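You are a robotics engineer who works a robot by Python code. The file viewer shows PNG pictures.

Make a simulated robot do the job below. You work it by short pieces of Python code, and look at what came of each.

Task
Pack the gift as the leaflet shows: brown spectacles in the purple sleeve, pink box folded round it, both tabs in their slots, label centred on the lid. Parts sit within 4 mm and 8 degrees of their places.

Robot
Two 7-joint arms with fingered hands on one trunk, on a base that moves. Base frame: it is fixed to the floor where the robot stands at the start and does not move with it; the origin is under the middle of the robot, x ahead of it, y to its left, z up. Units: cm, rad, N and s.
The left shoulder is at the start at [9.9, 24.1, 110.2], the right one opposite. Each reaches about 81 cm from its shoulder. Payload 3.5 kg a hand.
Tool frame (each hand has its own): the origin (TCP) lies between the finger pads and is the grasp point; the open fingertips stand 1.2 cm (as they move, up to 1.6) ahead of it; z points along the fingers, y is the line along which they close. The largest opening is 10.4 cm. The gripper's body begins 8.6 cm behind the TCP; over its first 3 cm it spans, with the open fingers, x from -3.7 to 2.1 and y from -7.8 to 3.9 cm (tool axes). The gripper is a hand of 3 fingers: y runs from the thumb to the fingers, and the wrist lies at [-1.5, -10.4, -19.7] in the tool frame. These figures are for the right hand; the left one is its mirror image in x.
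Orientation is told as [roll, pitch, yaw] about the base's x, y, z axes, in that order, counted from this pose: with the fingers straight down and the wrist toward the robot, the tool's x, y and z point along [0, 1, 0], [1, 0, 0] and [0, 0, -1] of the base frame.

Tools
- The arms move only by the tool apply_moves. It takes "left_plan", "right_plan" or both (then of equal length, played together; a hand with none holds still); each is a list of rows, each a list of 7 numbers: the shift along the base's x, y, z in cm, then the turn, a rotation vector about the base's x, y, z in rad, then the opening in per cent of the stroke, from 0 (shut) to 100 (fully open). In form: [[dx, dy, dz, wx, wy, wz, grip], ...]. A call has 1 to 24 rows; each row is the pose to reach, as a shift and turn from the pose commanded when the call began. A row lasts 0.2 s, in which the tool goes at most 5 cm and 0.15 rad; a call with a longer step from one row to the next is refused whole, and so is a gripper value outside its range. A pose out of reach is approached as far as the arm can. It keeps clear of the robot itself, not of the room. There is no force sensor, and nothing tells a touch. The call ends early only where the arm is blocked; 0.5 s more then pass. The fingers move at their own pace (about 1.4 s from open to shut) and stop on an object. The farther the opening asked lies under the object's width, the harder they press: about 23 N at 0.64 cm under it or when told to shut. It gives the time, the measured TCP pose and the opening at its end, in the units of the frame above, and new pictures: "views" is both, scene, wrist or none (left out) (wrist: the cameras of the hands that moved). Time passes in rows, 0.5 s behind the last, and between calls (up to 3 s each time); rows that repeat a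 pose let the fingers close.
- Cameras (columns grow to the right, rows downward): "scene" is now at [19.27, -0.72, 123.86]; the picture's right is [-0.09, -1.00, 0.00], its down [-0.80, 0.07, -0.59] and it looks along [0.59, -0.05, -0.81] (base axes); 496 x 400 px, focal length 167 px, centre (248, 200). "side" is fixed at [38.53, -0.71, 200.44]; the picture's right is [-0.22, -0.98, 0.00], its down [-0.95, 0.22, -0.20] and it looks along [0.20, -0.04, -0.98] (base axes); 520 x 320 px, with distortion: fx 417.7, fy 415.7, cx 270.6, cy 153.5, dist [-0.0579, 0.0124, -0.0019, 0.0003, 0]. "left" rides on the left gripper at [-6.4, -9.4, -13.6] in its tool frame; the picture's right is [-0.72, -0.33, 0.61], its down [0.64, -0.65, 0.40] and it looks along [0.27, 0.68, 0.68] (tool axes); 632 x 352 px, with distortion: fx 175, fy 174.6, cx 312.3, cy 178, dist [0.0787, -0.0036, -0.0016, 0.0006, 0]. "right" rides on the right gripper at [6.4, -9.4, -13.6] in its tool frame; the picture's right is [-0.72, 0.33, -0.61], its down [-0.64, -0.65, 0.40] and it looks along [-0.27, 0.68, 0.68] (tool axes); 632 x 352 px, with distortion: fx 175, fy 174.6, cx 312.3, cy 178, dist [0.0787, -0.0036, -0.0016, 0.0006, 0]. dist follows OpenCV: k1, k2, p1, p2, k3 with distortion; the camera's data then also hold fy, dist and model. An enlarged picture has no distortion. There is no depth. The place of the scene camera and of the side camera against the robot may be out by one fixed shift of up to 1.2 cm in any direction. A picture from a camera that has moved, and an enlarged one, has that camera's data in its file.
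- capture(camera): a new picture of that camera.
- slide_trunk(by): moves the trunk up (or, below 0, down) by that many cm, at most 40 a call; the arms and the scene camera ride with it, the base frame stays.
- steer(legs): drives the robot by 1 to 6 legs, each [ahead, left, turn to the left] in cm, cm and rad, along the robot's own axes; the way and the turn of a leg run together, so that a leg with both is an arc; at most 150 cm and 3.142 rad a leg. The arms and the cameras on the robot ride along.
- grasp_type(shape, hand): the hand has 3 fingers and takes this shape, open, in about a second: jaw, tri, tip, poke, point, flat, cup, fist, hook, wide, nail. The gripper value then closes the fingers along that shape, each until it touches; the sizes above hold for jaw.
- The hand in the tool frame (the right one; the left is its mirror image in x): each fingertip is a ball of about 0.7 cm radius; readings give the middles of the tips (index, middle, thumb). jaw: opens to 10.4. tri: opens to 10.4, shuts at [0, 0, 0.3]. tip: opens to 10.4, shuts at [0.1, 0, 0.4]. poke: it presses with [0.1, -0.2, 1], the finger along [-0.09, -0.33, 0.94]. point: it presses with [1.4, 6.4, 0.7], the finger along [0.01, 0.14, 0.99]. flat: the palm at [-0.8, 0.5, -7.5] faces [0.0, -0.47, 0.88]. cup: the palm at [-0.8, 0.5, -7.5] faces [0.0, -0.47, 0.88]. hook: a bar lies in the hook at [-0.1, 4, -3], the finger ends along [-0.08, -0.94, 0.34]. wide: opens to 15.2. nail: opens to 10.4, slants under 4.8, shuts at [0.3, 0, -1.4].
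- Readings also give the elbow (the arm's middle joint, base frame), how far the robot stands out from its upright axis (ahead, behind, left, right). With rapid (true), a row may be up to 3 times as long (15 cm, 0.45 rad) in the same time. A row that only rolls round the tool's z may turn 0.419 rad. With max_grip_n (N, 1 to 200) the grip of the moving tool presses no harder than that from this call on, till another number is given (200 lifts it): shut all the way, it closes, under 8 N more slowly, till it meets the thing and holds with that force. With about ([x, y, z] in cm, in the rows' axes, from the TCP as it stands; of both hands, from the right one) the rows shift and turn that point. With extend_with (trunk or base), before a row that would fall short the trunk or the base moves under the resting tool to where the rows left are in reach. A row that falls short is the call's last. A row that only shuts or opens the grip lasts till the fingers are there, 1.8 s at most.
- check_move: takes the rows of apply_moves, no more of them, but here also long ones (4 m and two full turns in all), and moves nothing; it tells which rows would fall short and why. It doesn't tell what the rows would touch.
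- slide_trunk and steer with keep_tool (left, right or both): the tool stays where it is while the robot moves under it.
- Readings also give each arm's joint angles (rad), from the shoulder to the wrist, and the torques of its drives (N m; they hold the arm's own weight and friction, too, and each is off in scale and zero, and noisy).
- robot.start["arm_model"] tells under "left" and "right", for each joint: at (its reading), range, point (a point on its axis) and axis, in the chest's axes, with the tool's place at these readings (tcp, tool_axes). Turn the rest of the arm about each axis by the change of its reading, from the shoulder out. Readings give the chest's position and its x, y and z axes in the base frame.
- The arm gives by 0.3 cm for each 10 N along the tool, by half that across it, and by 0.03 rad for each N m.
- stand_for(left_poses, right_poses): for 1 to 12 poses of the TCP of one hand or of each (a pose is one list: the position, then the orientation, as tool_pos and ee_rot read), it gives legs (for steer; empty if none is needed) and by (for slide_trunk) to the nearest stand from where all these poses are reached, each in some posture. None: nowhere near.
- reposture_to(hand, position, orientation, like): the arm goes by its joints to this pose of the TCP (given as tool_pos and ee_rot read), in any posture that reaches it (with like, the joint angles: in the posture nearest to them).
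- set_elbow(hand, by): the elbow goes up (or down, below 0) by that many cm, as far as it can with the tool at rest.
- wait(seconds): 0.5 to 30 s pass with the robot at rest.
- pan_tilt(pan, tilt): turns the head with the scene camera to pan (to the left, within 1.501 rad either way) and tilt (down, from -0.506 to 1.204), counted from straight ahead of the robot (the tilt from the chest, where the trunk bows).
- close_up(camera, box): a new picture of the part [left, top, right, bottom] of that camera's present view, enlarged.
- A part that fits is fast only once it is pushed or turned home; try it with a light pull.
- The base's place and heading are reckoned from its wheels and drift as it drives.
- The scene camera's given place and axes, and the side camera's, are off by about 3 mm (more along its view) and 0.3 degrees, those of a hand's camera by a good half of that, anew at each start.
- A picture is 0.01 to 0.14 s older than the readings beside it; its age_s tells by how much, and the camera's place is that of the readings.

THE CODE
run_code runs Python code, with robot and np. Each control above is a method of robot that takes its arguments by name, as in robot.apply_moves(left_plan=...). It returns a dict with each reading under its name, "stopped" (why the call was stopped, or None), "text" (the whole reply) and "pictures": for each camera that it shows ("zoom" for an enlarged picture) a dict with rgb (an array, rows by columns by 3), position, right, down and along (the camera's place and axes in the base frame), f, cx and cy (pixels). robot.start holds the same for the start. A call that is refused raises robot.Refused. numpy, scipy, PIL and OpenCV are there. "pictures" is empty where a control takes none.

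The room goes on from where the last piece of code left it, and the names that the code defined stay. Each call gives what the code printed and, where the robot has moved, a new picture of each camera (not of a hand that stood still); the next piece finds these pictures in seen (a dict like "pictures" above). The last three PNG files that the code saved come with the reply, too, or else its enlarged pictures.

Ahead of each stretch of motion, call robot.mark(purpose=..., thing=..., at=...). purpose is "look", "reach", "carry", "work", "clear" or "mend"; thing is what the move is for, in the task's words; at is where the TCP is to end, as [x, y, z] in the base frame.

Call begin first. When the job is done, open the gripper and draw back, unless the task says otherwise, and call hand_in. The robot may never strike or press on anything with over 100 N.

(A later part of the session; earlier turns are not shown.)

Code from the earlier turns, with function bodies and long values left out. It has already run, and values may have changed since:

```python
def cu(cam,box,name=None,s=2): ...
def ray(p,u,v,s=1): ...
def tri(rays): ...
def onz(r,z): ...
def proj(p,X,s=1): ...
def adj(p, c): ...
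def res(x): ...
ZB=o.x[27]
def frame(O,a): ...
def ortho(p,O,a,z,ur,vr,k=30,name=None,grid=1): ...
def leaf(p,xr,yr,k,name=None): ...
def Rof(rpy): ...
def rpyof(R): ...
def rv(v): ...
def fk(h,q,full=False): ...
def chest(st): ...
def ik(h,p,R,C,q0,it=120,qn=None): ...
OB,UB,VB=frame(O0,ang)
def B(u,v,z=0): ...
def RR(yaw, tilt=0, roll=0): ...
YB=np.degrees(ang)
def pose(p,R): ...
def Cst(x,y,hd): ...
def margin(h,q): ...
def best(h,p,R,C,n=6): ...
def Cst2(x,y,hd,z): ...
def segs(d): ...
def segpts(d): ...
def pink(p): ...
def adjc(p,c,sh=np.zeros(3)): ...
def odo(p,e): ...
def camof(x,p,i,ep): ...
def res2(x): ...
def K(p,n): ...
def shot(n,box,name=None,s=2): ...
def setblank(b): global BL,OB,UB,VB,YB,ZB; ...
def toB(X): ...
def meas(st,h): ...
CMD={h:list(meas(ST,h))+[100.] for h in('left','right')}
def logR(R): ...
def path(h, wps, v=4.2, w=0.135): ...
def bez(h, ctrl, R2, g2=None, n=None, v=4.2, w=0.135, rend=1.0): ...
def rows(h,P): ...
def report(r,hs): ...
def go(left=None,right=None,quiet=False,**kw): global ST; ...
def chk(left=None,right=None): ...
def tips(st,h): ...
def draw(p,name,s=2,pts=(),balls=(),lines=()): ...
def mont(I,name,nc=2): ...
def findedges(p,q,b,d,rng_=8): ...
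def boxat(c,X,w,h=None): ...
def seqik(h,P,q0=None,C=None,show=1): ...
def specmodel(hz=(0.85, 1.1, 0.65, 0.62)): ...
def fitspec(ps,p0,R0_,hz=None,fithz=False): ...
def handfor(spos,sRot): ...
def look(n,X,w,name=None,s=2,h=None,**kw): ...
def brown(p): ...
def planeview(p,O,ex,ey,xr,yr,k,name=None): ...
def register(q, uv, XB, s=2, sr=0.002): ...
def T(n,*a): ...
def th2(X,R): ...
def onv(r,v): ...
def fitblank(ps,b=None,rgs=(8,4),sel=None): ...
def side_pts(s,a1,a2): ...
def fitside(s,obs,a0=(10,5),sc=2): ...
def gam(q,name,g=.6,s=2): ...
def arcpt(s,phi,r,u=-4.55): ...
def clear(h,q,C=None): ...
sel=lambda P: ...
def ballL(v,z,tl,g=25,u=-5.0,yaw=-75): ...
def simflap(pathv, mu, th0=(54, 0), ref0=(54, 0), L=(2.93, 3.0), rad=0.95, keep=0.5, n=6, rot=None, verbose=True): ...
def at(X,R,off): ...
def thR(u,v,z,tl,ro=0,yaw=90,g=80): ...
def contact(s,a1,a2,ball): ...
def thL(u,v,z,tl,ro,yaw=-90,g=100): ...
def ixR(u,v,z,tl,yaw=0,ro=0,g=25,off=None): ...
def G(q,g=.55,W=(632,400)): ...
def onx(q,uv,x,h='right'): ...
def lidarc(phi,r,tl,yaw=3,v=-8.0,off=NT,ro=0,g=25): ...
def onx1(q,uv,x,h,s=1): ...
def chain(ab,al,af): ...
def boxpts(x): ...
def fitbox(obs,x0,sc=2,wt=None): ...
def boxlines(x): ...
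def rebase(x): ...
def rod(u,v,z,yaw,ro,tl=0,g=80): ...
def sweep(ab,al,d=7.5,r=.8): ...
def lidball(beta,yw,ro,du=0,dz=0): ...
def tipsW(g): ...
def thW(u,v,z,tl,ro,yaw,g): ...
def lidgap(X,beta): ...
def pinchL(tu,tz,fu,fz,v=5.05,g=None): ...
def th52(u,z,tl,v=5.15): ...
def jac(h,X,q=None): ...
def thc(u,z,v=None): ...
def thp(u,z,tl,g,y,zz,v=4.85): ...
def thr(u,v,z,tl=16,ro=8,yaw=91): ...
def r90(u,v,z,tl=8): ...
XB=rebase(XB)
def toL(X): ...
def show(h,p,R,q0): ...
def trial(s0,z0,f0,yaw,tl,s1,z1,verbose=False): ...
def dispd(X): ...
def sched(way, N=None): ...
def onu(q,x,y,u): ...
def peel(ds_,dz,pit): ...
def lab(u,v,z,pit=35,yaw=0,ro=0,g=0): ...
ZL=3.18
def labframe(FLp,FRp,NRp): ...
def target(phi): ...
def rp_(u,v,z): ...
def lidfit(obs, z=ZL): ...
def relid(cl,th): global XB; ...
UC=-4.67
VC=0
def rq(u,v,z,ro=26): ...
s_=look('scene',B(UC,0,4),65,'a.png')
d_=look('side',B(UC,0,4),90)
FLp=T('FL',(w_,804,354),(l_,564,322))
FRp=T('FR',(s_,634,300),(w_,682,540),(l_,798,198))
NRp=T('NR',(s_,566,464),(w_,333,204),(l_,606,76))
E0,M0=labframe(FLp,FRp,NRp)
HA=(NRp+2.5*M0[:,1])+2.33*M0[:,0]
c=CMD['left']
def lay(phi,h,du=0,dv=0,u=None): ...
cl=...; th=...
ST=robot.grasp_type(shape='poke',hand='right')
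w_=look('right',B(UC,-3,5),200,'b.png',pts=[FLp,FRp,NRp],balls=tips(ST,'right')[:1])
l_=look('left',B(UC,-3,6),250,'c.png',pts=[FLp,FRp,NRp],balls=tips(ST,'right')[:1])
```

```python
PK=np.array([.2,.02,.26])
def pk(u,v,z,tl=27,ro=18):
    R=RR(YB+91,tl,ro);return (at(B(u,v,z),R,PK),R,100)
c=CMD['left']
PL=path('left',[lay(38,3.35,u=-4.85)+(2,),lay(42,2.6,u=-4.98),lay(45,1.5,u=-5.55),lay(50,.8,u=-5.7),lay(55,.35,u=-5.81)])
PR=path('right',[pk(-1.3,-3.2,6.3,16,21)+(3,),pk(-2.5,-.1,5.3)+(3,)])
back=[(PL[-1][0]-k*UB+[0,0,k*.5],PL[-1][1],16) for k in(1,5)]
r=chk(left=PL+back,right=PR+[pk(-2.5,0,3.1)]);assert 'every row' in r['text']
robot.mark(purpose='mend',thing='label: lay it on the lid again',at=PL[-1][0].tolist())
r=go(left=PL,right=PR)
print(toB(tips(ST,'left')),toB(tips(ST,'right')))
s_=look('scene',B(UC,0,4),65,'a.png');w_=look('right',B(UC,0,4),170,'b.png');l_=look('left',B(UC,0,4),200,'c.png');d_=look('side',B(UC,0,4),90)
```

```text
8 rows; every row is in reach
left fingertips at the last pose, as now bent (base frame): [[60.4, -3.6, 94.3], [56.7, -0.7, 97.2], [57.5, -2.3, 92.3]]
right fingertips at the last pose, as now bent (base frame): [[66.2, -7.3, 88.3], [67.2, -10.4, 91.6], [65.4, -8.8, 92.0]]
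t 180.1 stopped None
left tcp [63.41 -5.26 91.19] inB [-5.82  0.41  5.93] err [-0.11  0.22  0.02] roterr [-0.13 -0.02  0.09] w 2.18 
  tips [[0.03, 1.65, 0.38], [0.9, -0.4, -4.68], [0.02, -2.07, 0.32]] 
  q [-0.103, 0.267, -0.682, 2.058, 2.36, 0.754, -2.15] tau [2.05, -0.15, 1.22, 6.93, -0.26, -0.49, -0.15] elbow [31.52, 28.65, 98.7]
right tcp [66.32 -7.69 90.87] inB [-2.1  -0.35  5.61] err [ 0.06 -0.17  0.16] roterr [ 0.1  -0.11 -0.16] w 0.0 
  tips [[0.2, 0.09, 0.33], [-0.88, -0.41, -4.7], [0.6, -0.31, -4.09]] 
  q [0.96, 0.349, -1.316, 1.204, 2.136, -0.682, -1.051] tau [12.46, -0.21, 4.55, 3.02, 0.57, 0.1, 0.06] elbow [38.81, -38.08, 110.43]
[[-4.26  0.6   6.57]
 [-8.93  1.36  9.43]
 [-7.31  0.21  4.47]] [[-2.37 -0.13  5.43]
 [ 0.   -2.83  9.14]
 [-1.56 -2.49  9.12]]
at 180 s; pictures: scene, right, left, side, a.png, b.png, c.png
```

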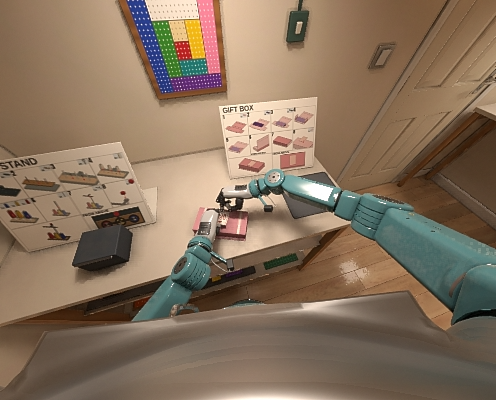

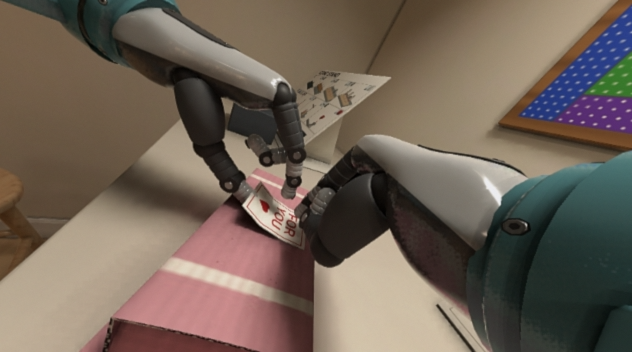

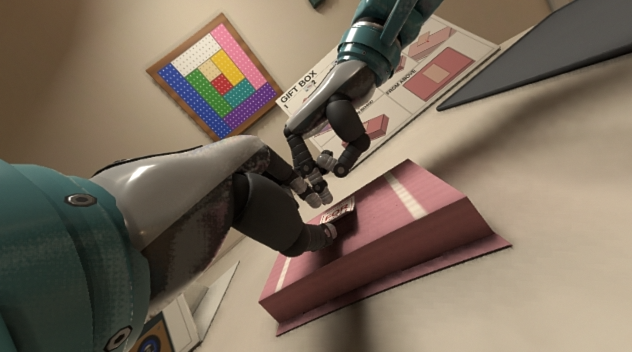

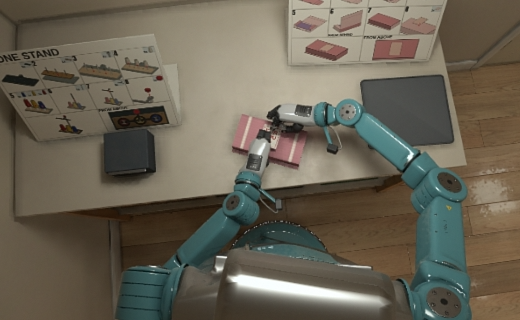

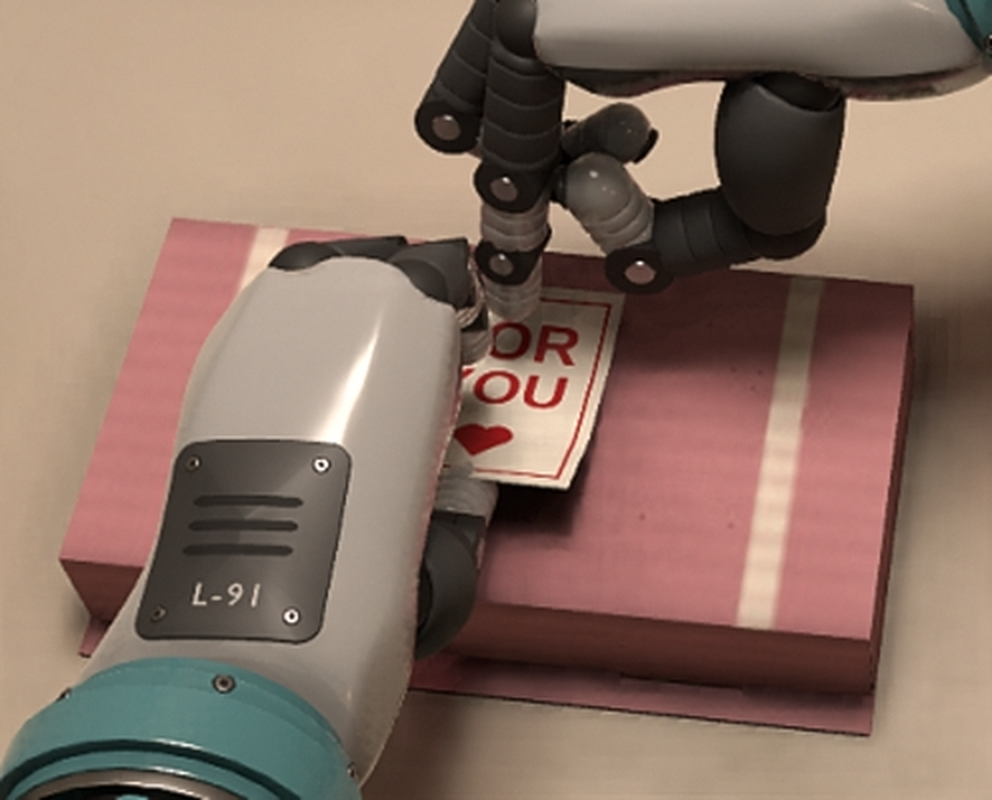

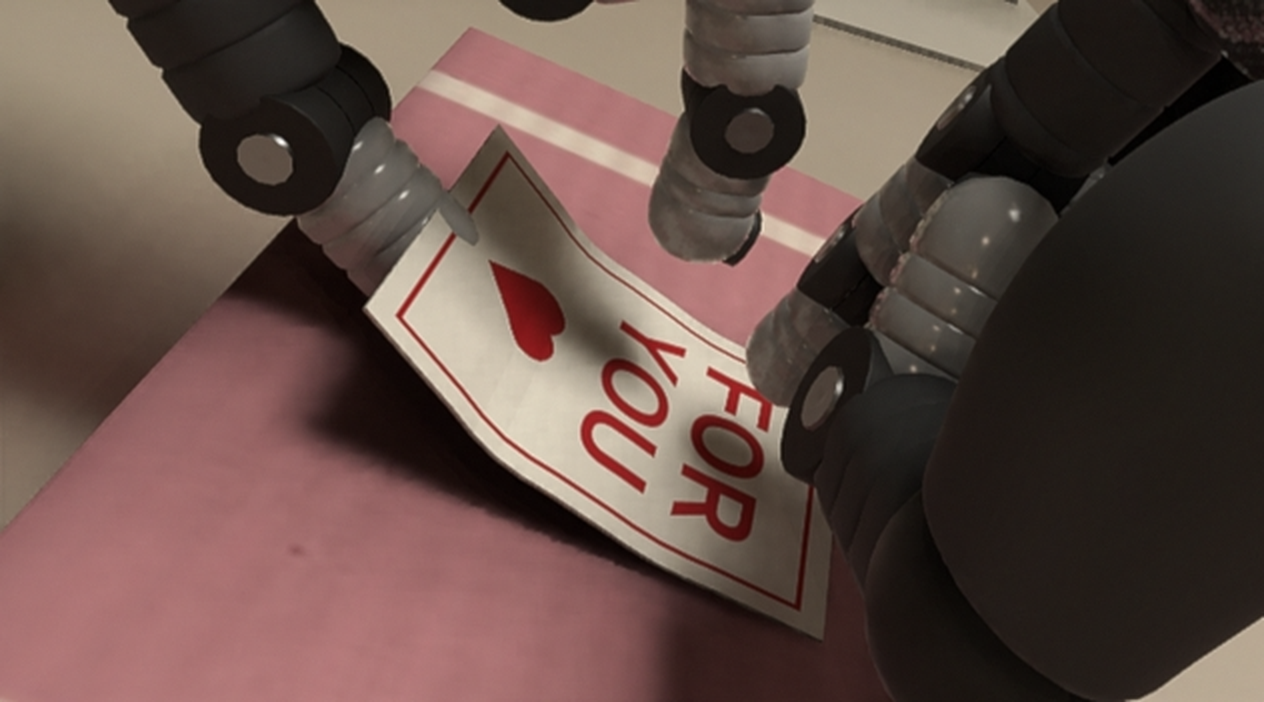

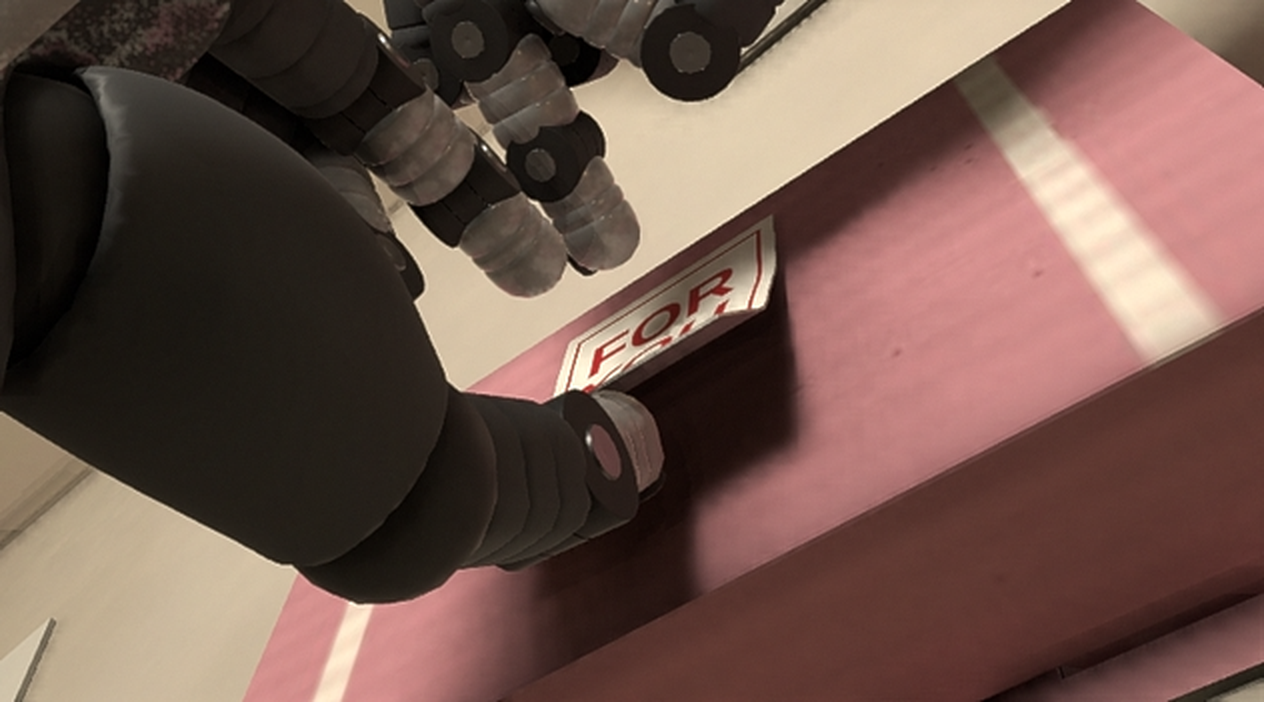

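```python
cl,th=lidfit([(s_,dict(Lh1=(173,217),Rh1=(914,286),Rh2=(870,640),Lh2=(59,558)))])
T('FR',(s_,626,294),(w_,822,640),(l_,774,215));T('NR',(s_,568,489),(w_,364,309),(l_,766,308))
print('FL',toB(onz(ray(l_,568,340,2),ZB+ZL+.03)),'FR',toB(onz(ray(l_,774,215,2),ZB+ZL+.03)),toB(onz(ray(s_,626,294,2),ZB+ZL+.03)),toB(onz(ray(s_,542,286,2),ZB+ZL+.03)),toB(onz(ray(w_,822,640,2),ZB+ZL+.03)))
RECT=lambda:[[B(UC+a,VC+b,ZL) for a,b in((3.5,2.5),(3.5,-2.5),(-3.5,-2.5),(-3.5,2.5),(3.5,2.5))]]
draw(d_,'a.png',lines=RECT());draw(l_,'b.png',lines=RECT()+boxlines(XB)[:1])
```

```text
lid centre [-4.65 -0.04] yaw -0.09 res [[0.0, -0.0], [-0.03, 0.03], [0.01, -0.0], [0.01, -0.02]]
FR [-0.89 -2.47  3.13] [0.07 0.14 0.08]
NR [-7.53 -2.71  5.15] [0.3  0.09 0.32]
FL [-0.6   2.7   3.21] FR [-0.9  -2.45  3.21] [-0.87 -2.45  3.21] [-0.86 -0.3   3.21] [-1.02 -2.74  3.21]
at 180 s; pictures: a.png, b.png
```

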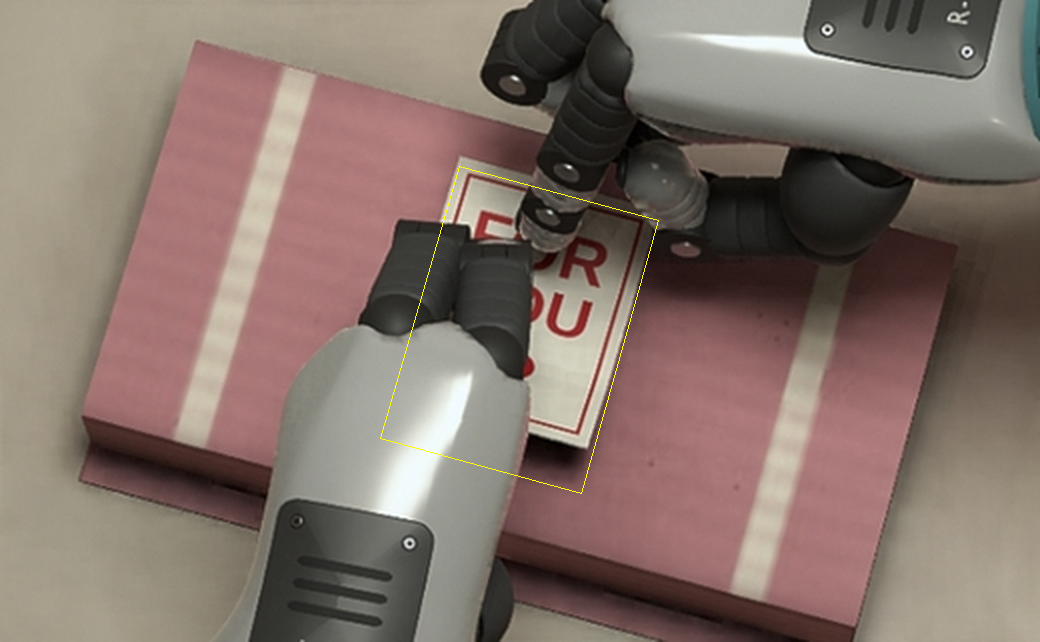

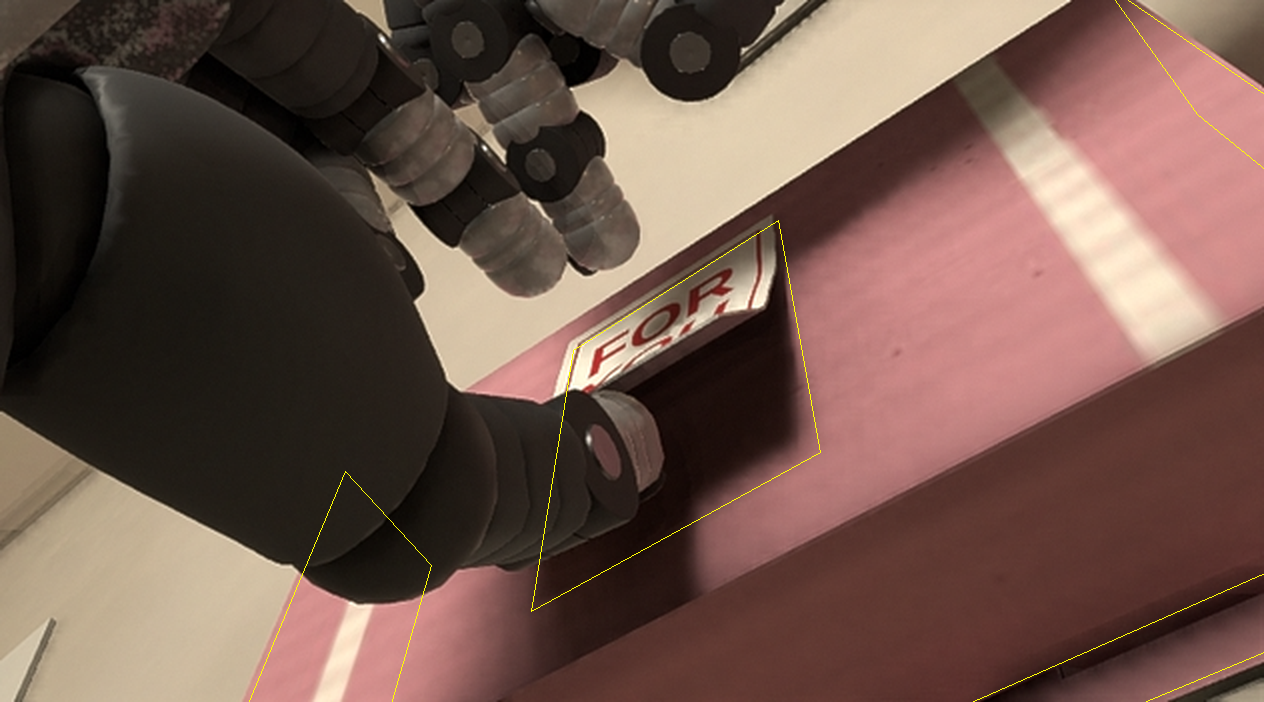

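```python
c=CMD['left'];p=c[0]-.25*UB-.08*VB
robot.mark(purpose='carry',thing='label',at=p.tolist())
r=go(left=[(p,c[1],16)]*2,right=path('right',[pk(-2.5,0.05,4.35)+(2,)]))
print(toB(tips(ST,'left')),toB(tips(ST,'right')))
s_=look('scene',B(UC,0,4),65,'a.png',lines=RECT());w_=look('right',B(UC,0,4),170,'b.png');d_=look('side',B(UC,0,4),90,'c.png',lines=RECT())
```

```text
t 181.0 stopped None
left tcp [63.25 -5.35 91.05] inB [-5.91  0.25  5.79] err [-0.01  0.08 -0.12] roterr [-0.13 -0.02  0.09] w 1.88 
  tips [[0.03, 1.65, 0.38], [0.9, -0.4, -4.68], [0.02, -2.07, 0.32]] 
  q [-0.108, 0.269, -0.684, 2.065, 2.354, 0.757, -2.149] tau [1.85, -0.14, 1.55, 6.91, -0.33, -0.58, -0.12] elbow [31.53, 28.85, 99.03]
right tcp [66.3  -7.48 89.83] inB [-2.22 -0.18  4.57] err [-0.03 -0.09  0.07] roterr [-0.03  0.1  -0.17] w 0.0 
  tips [[0.2, 0.09, 0.33], [-0.88, -0.41, -4.7], [0.6, -0.31, -4.09]] 
  q [0.962, 0.335, -1.337, 1.168, 2.178, -0.677, -1.098] tau [12.21, -1.24, 4.74, 2.6, 0.46, 0.13, 0.04] elbow [38.82, -37.84, 110.25]
[[-4.36  0.44  6.43]
 [-9.03  1.2   9.29]
 [-7.4   0.06  4.33]] [[-2.49  0.05  4.39]
 [-0.11 -2.64  8.1 ]
 [-1.67 -2.3   8.09]]
at 181 s; pictures: scene, right, left, side, a.png, b.png, c.png
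```

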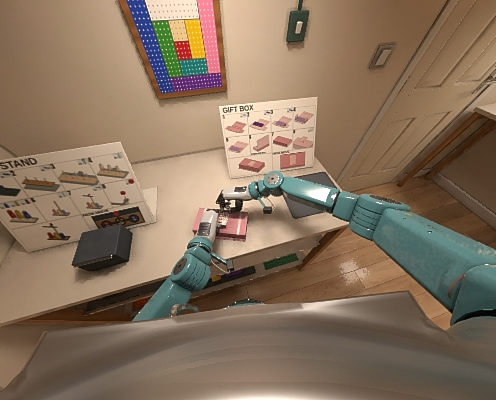

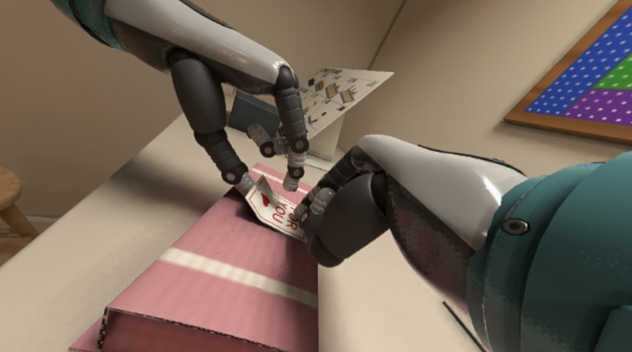

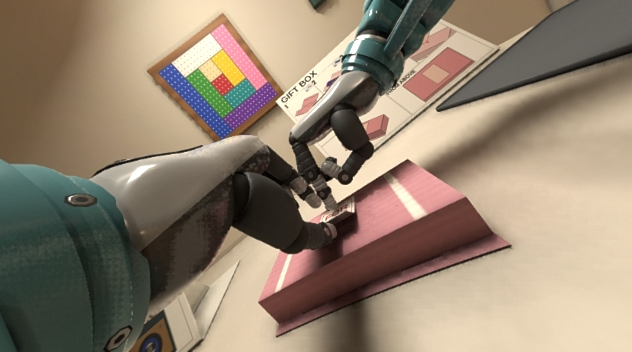

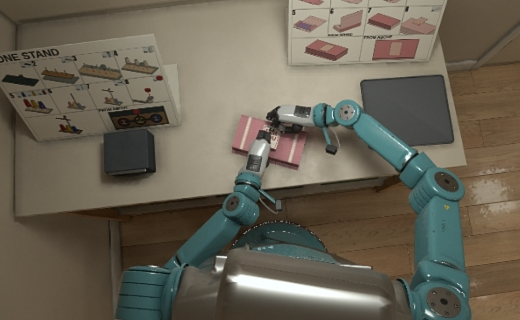

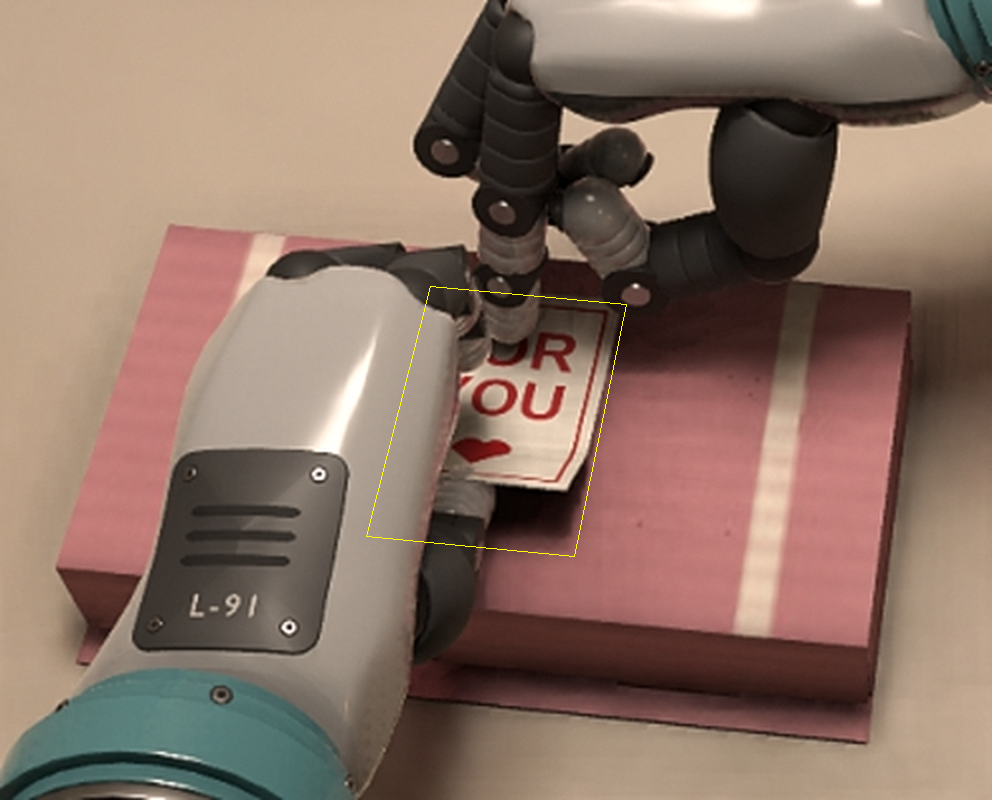

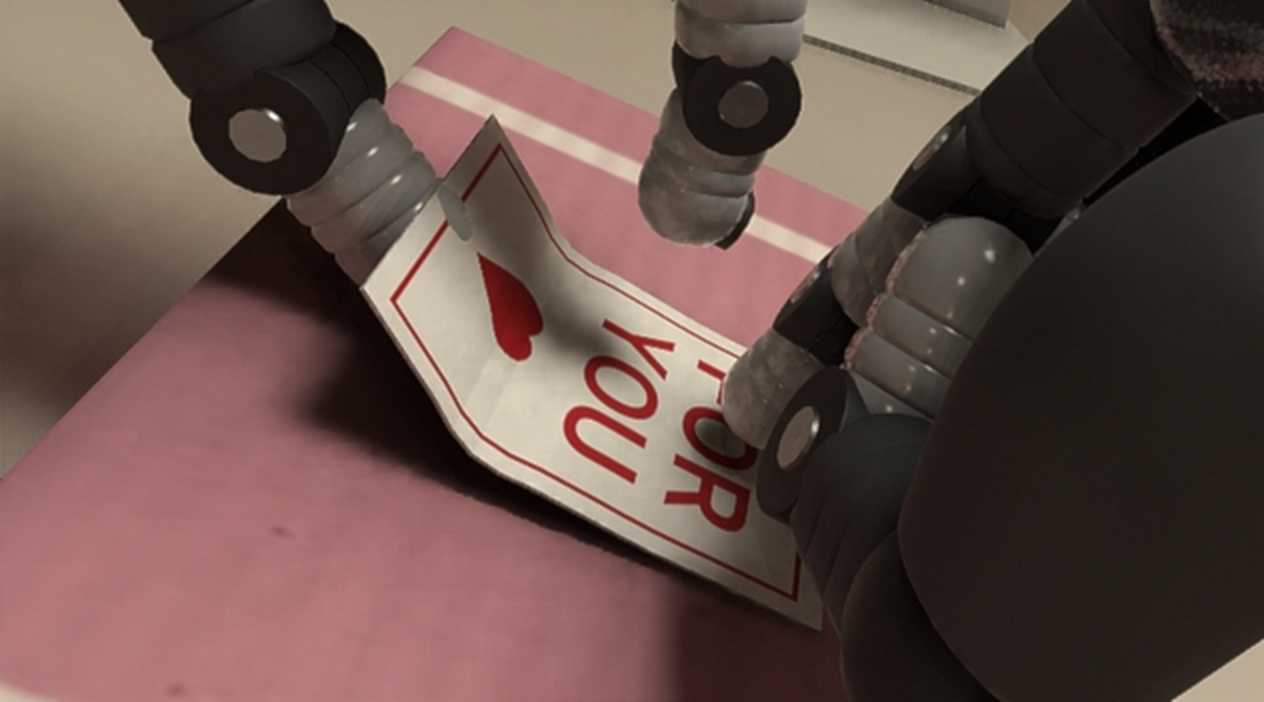

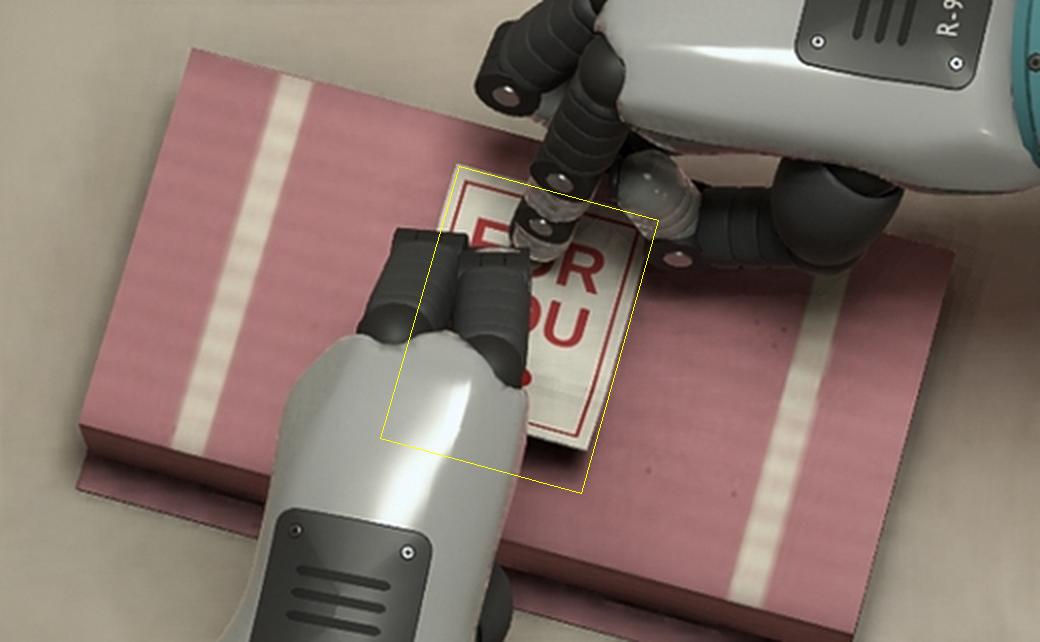

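```python
cl,th=lidfit([(s_,dict(Lh1=(169,224),Rh1=(911,293),Rh2=(868,649),Lh2=(56,567))),(d_,dict(Lh1=(192,47),Rh1=(955,253),Lh2=(79,423)))]);relid(cl,th)
d2=look('side',B(-2.5,0,3.2),40);s2=look('scene',B(-2.5,-1,3.2),28);l2=look('left',B(-2.5,0,3.4),90)
draw(d2,'a.png',lines=RECT()+[[B(.18,9.6,ZL),B(.18,-9.6,ZL)]]);draw(s2,'b.png',lines=RECT()+[[B(.18,9.6,ZL),B(.18,-9.6,ZL)]]);draw(l2,'c.png',lines=RECT()+[[B(.18,9.6,ZL),B(.18,-9.6,ZL)]])
```

```text
lid centre [-4.89 -0.01] yaw -0.01 res [[0.02, 0.02], [-0.03, 0.04], [-0.01, -0.01], [0.01, -0.04], [0.02, 0.01], [0.0, 0.01], [-0.01, -0.03]]
origin [68.14 -8.29 85.26] -28.288940448399224
at 181 s; pictures: a.png, b.png, c.png
```

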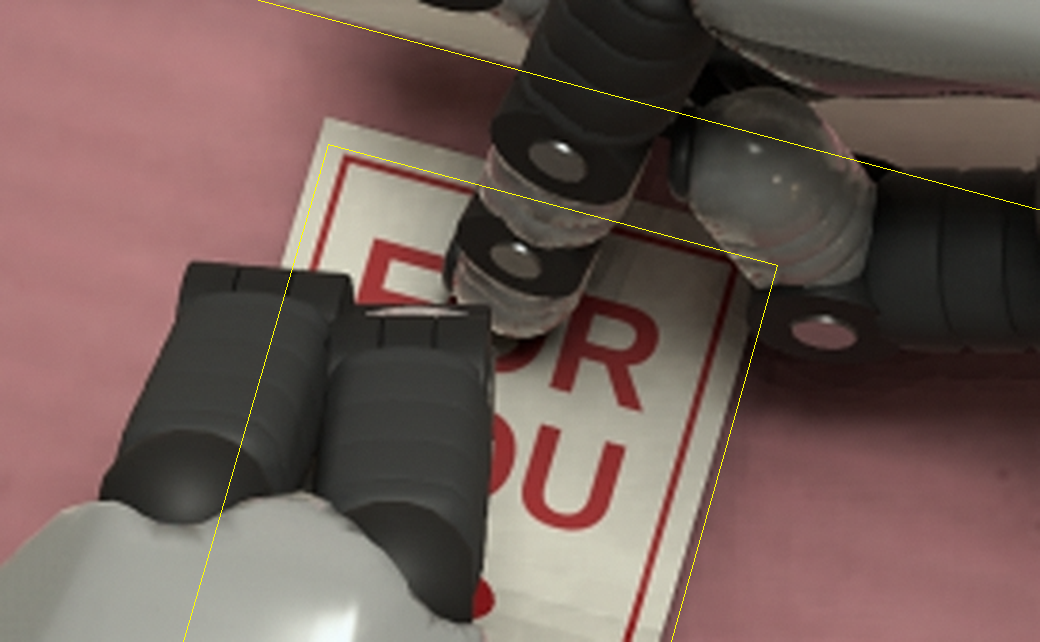

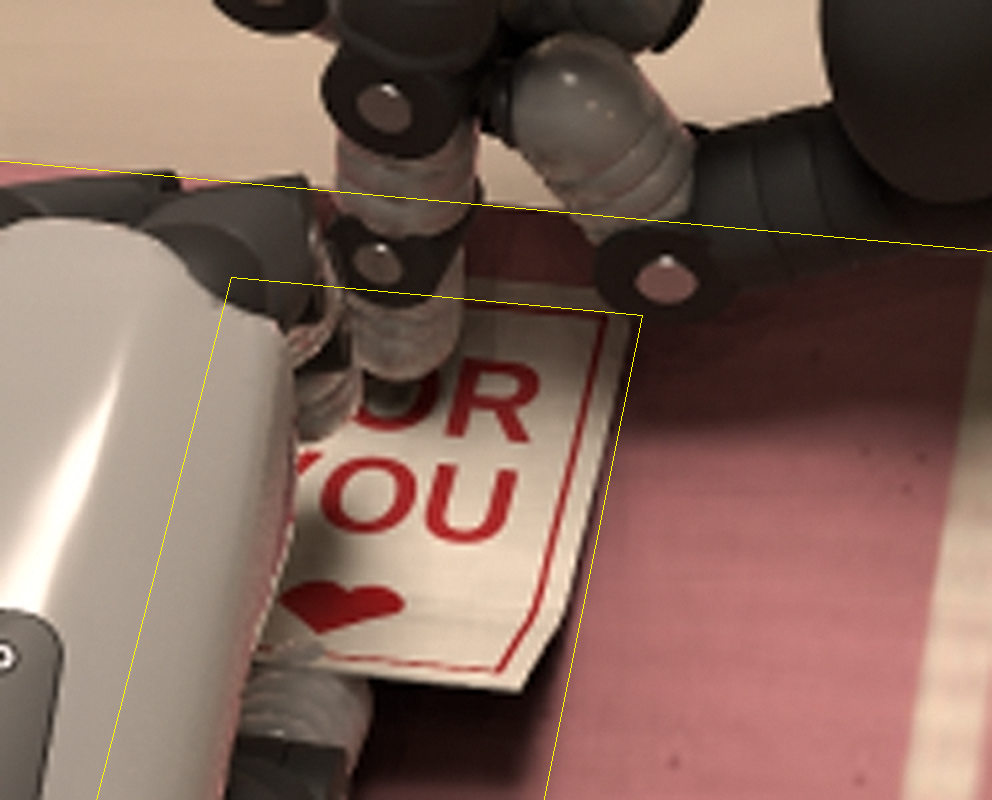

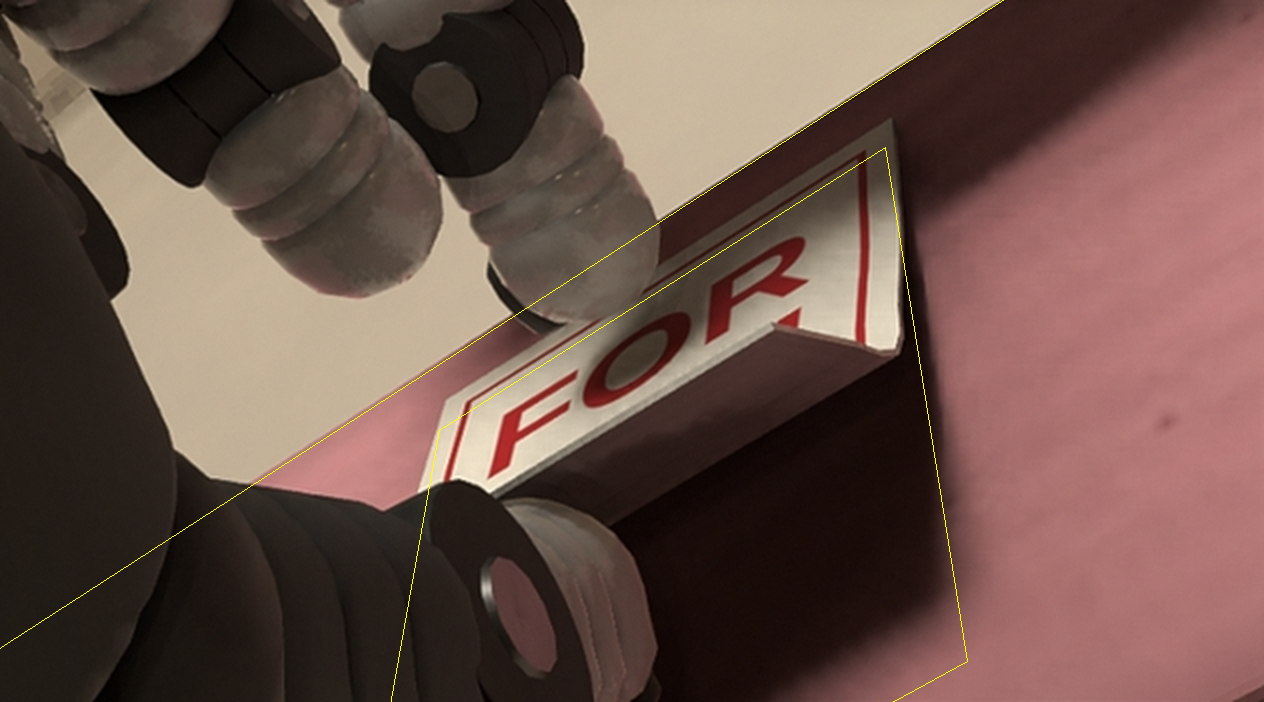

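```python
tau0=np.array(ST['right_joint torques'])
robot.mark(purpose='work',thing='press the label onto the lid',at=pk(-2.4,.05,3.1)[0].tolist())
c=CMD['right'];pr=c[0]+[0,0,-1.3]-.1*UB
r=go(right=path('right',[(pr,None,100,4)]))
print(toB(tips(ST,'right'))[0],np.array(ST['right_joint torques'])-tau0)
c=CMD['left'];p=c[0]-.8*UB+[0,0,.1]
robot.mark(purpose='clear',thing='peel the thumb off the label',at=p.tolist())
r=go(left=path('left',[(p,None,16,4)]))
print(toB(tips(ST,'left')),toB(tips(ST,'right'))[0])
w_=look('right',B(UC,0,4),170,'b.png');d_=look('side',B(UC,0,4),90,'c.png',lines=RECT()+boxlines(XB)[:1]);s_=look('scene',B(UC,0,4),65,'a.png',lines=RECT())
```

```text
t 182.1 stopped None
right tcp [66.46 -7.44 89.38] inB [-1.88 -0.05  4.12] err [ 0.22 -0.1   0.92] roterr [ 0.45 -0.12 -0.12] w 0.0 
  tips [[0.17, 0.0, 0.32], [-0.88, -0.41, -4.7], [0.6, -0.31, -4.09]] 
  q [0.941, 0.312, -1.312, 1.124, 2.187, -0.7, -1.14] tau [6.62, 1.41, -0.26, -1.25, -1.48, 0.56, -0.36] elbow [38.92, -37.19, 109.86]
[-2.13  0.09  3.9 ] [-5.59  2.65 -5.   -3.85 -1.94  0.43 -0.4 ]
t 183.5 stopped None
left tcp [62.2  -4.92 91.25] inB [-6.83  0.15  5.99] err [-0.36  0.13 -0.02] roterr [-0.11 -0.09  0.12] w 1.68 
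  tips [[0.03, 1.65, 0.38], [0.9, -0.4, -4.68], [-0.01, -1.62, 0.28]] 
  q [-0.134, 0.279, -0.688, 2.089, 2.337, 0.759, -2.142] tau [1.91, -1.22, 1.29, 7.12, -0.26, -0.48, -0.15] elbow [30.68, 29.28, 98.86]
[[-5.27  0.34  6.64]
 [-9.95  1.09  9.49]
 [-7.97 -0.03  4.83]] [-2.05  0.16  3.94]
at 183 s; pictures: scene, right, left, side, b.png, c.png, a.png
```

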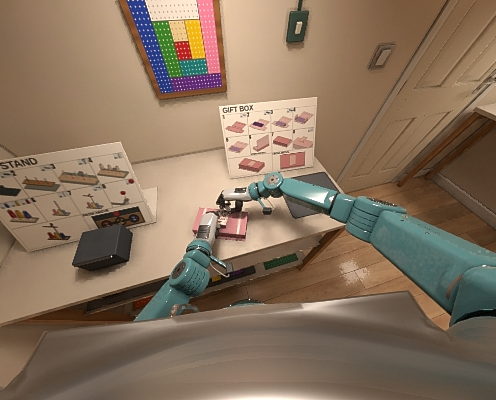

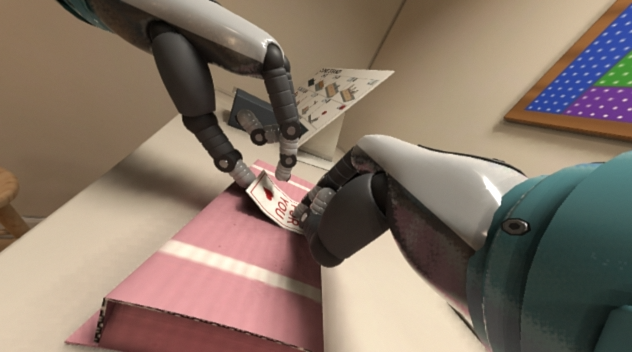

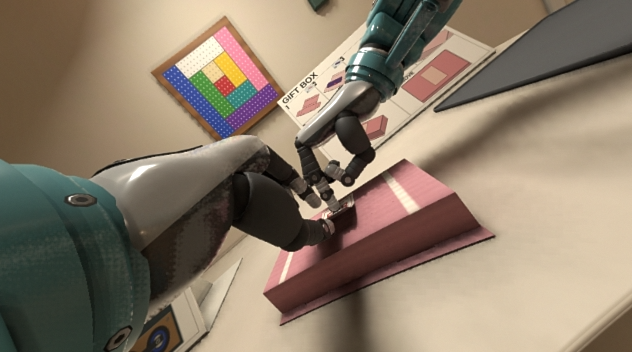

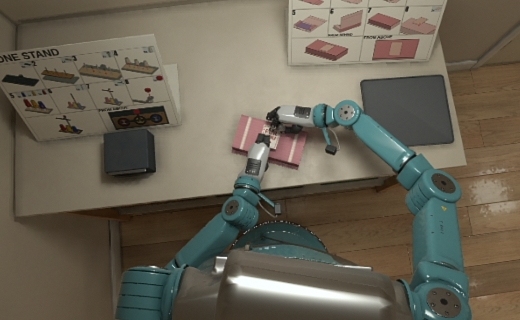

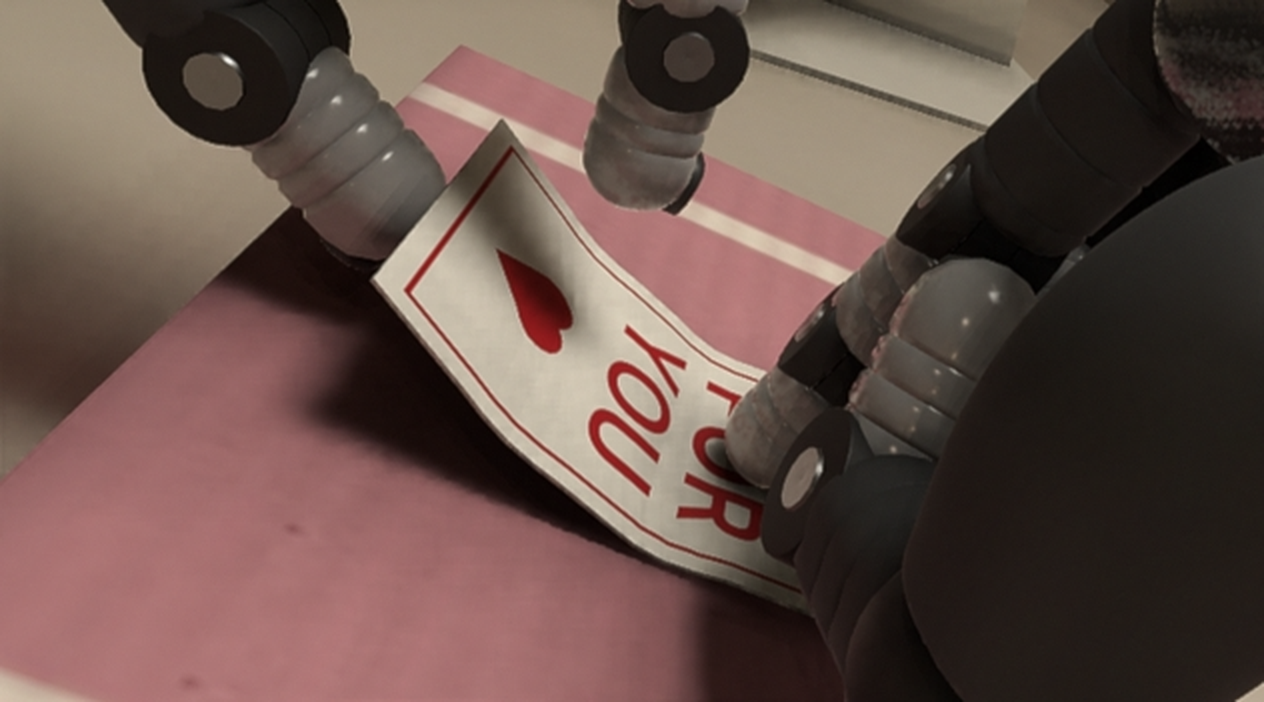

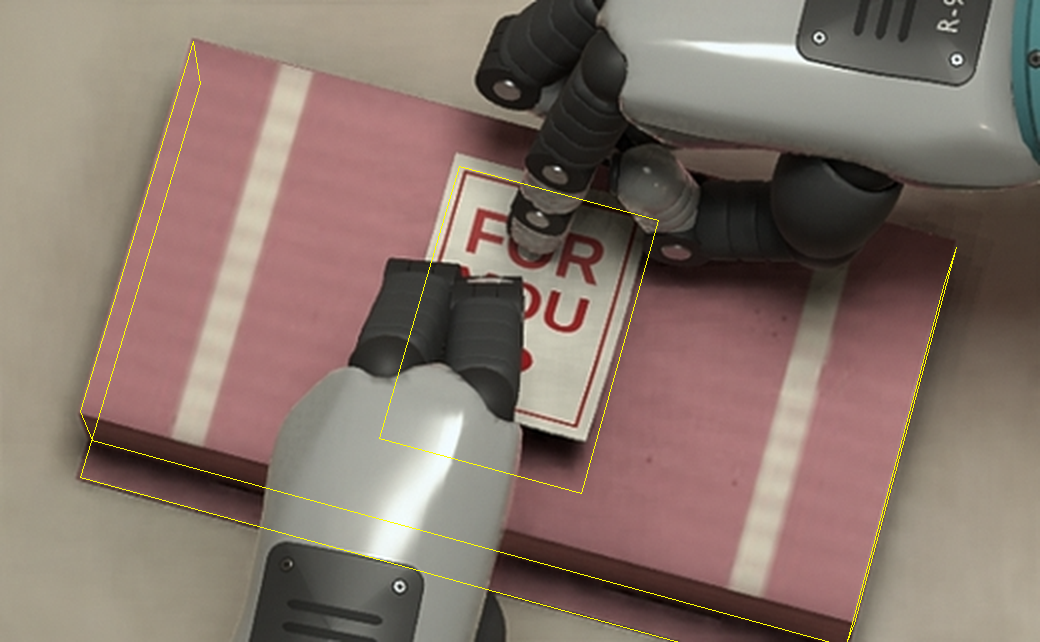

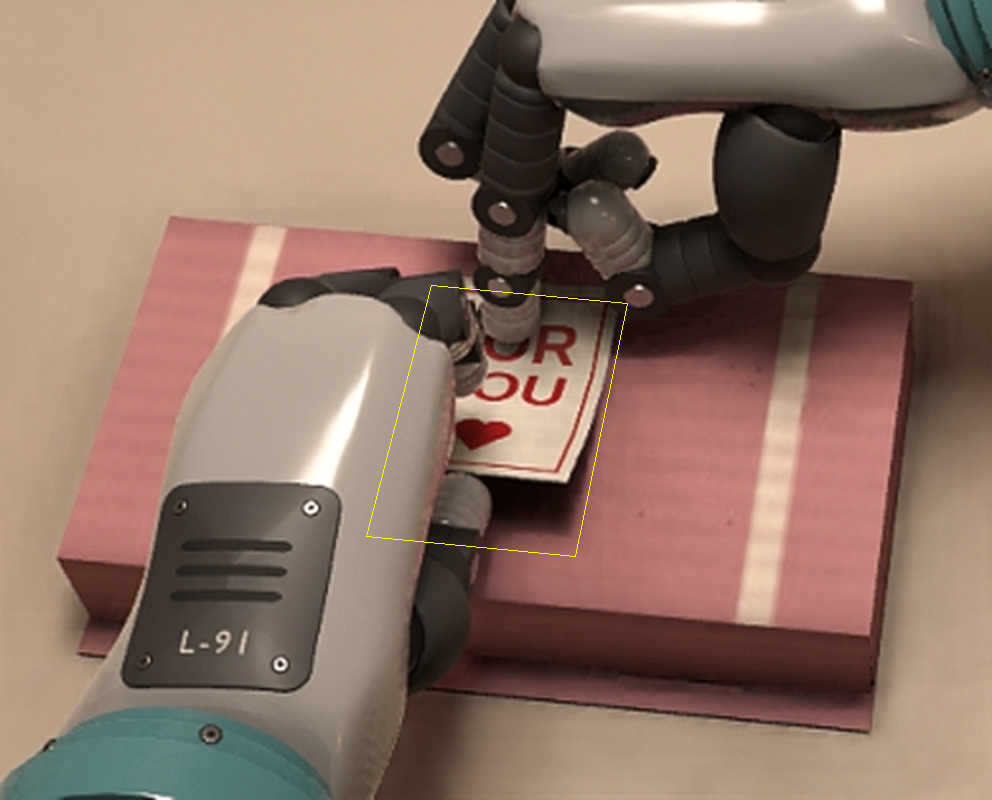

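```python
c=CMD['left'];p=c[0]-8*UB+5*VB+[0,0,6]
PL=path('left',[(c[0]-.7*UB,None,16),(c[0]-1.8*UB+[0,0,.1],None,16),(c[0]-4*UB+1*VB+[0,0,1.2],None,30),(p,None,60,3)])
r=chk(left=PL);assert 'every row' in r['text']
robot.mark(purpose='clear',thing='label',at=p.tolist())
r=go(left=PL)
print(toB(tips(ST,'left')),toB(tips(ST,'right'))[0])
w_=look('right',B(UC,0,4),170,'b.png');d_=look('side',B(UC,0,4),90,'c.png',lines=RECT()+boxlines(XB)[:1]);s_=look('scene',B(UC,0,4),65,'a.png',lines=RECT())
```

```text
6 rows; every row is in reach
left fingertips at the last pose, as now bent (base frame): [[59.1, 2.7, 97.9], [55.4, 5.6, 100.8], [56.7, 3.6, 96.1]]
t 185.3 stopped None
left tcp [57.74  3.17 97.27] inB [-14.59   5.16  12.01] err [-0.14  0.03 -0.  ] roterr [-0.11 -0.09  0.12] w 6.04 
  tips [[-0.01, 3.72, 0.36], [0.9, -0.4, -4.68], [0.03, -3.92, 0.3]] 
  q [-0.374, 0.531, -0.597, 2.484, 2.4, 0.841, -2.161] tau [-0.35, 1.3, 1.39, 6.41, -0.48, -0.55, -0.09] elbow [27.49, 37.61, 103.14]
[[-11.37   5.52  13.87]
 [-17.71   6.1   15.51]
 [-17.59   4.79   9.49]] [-2.04  0.14  3.8 ]
at 185 s; pictures: scene, left, side, b.png, c.png, a.png
```

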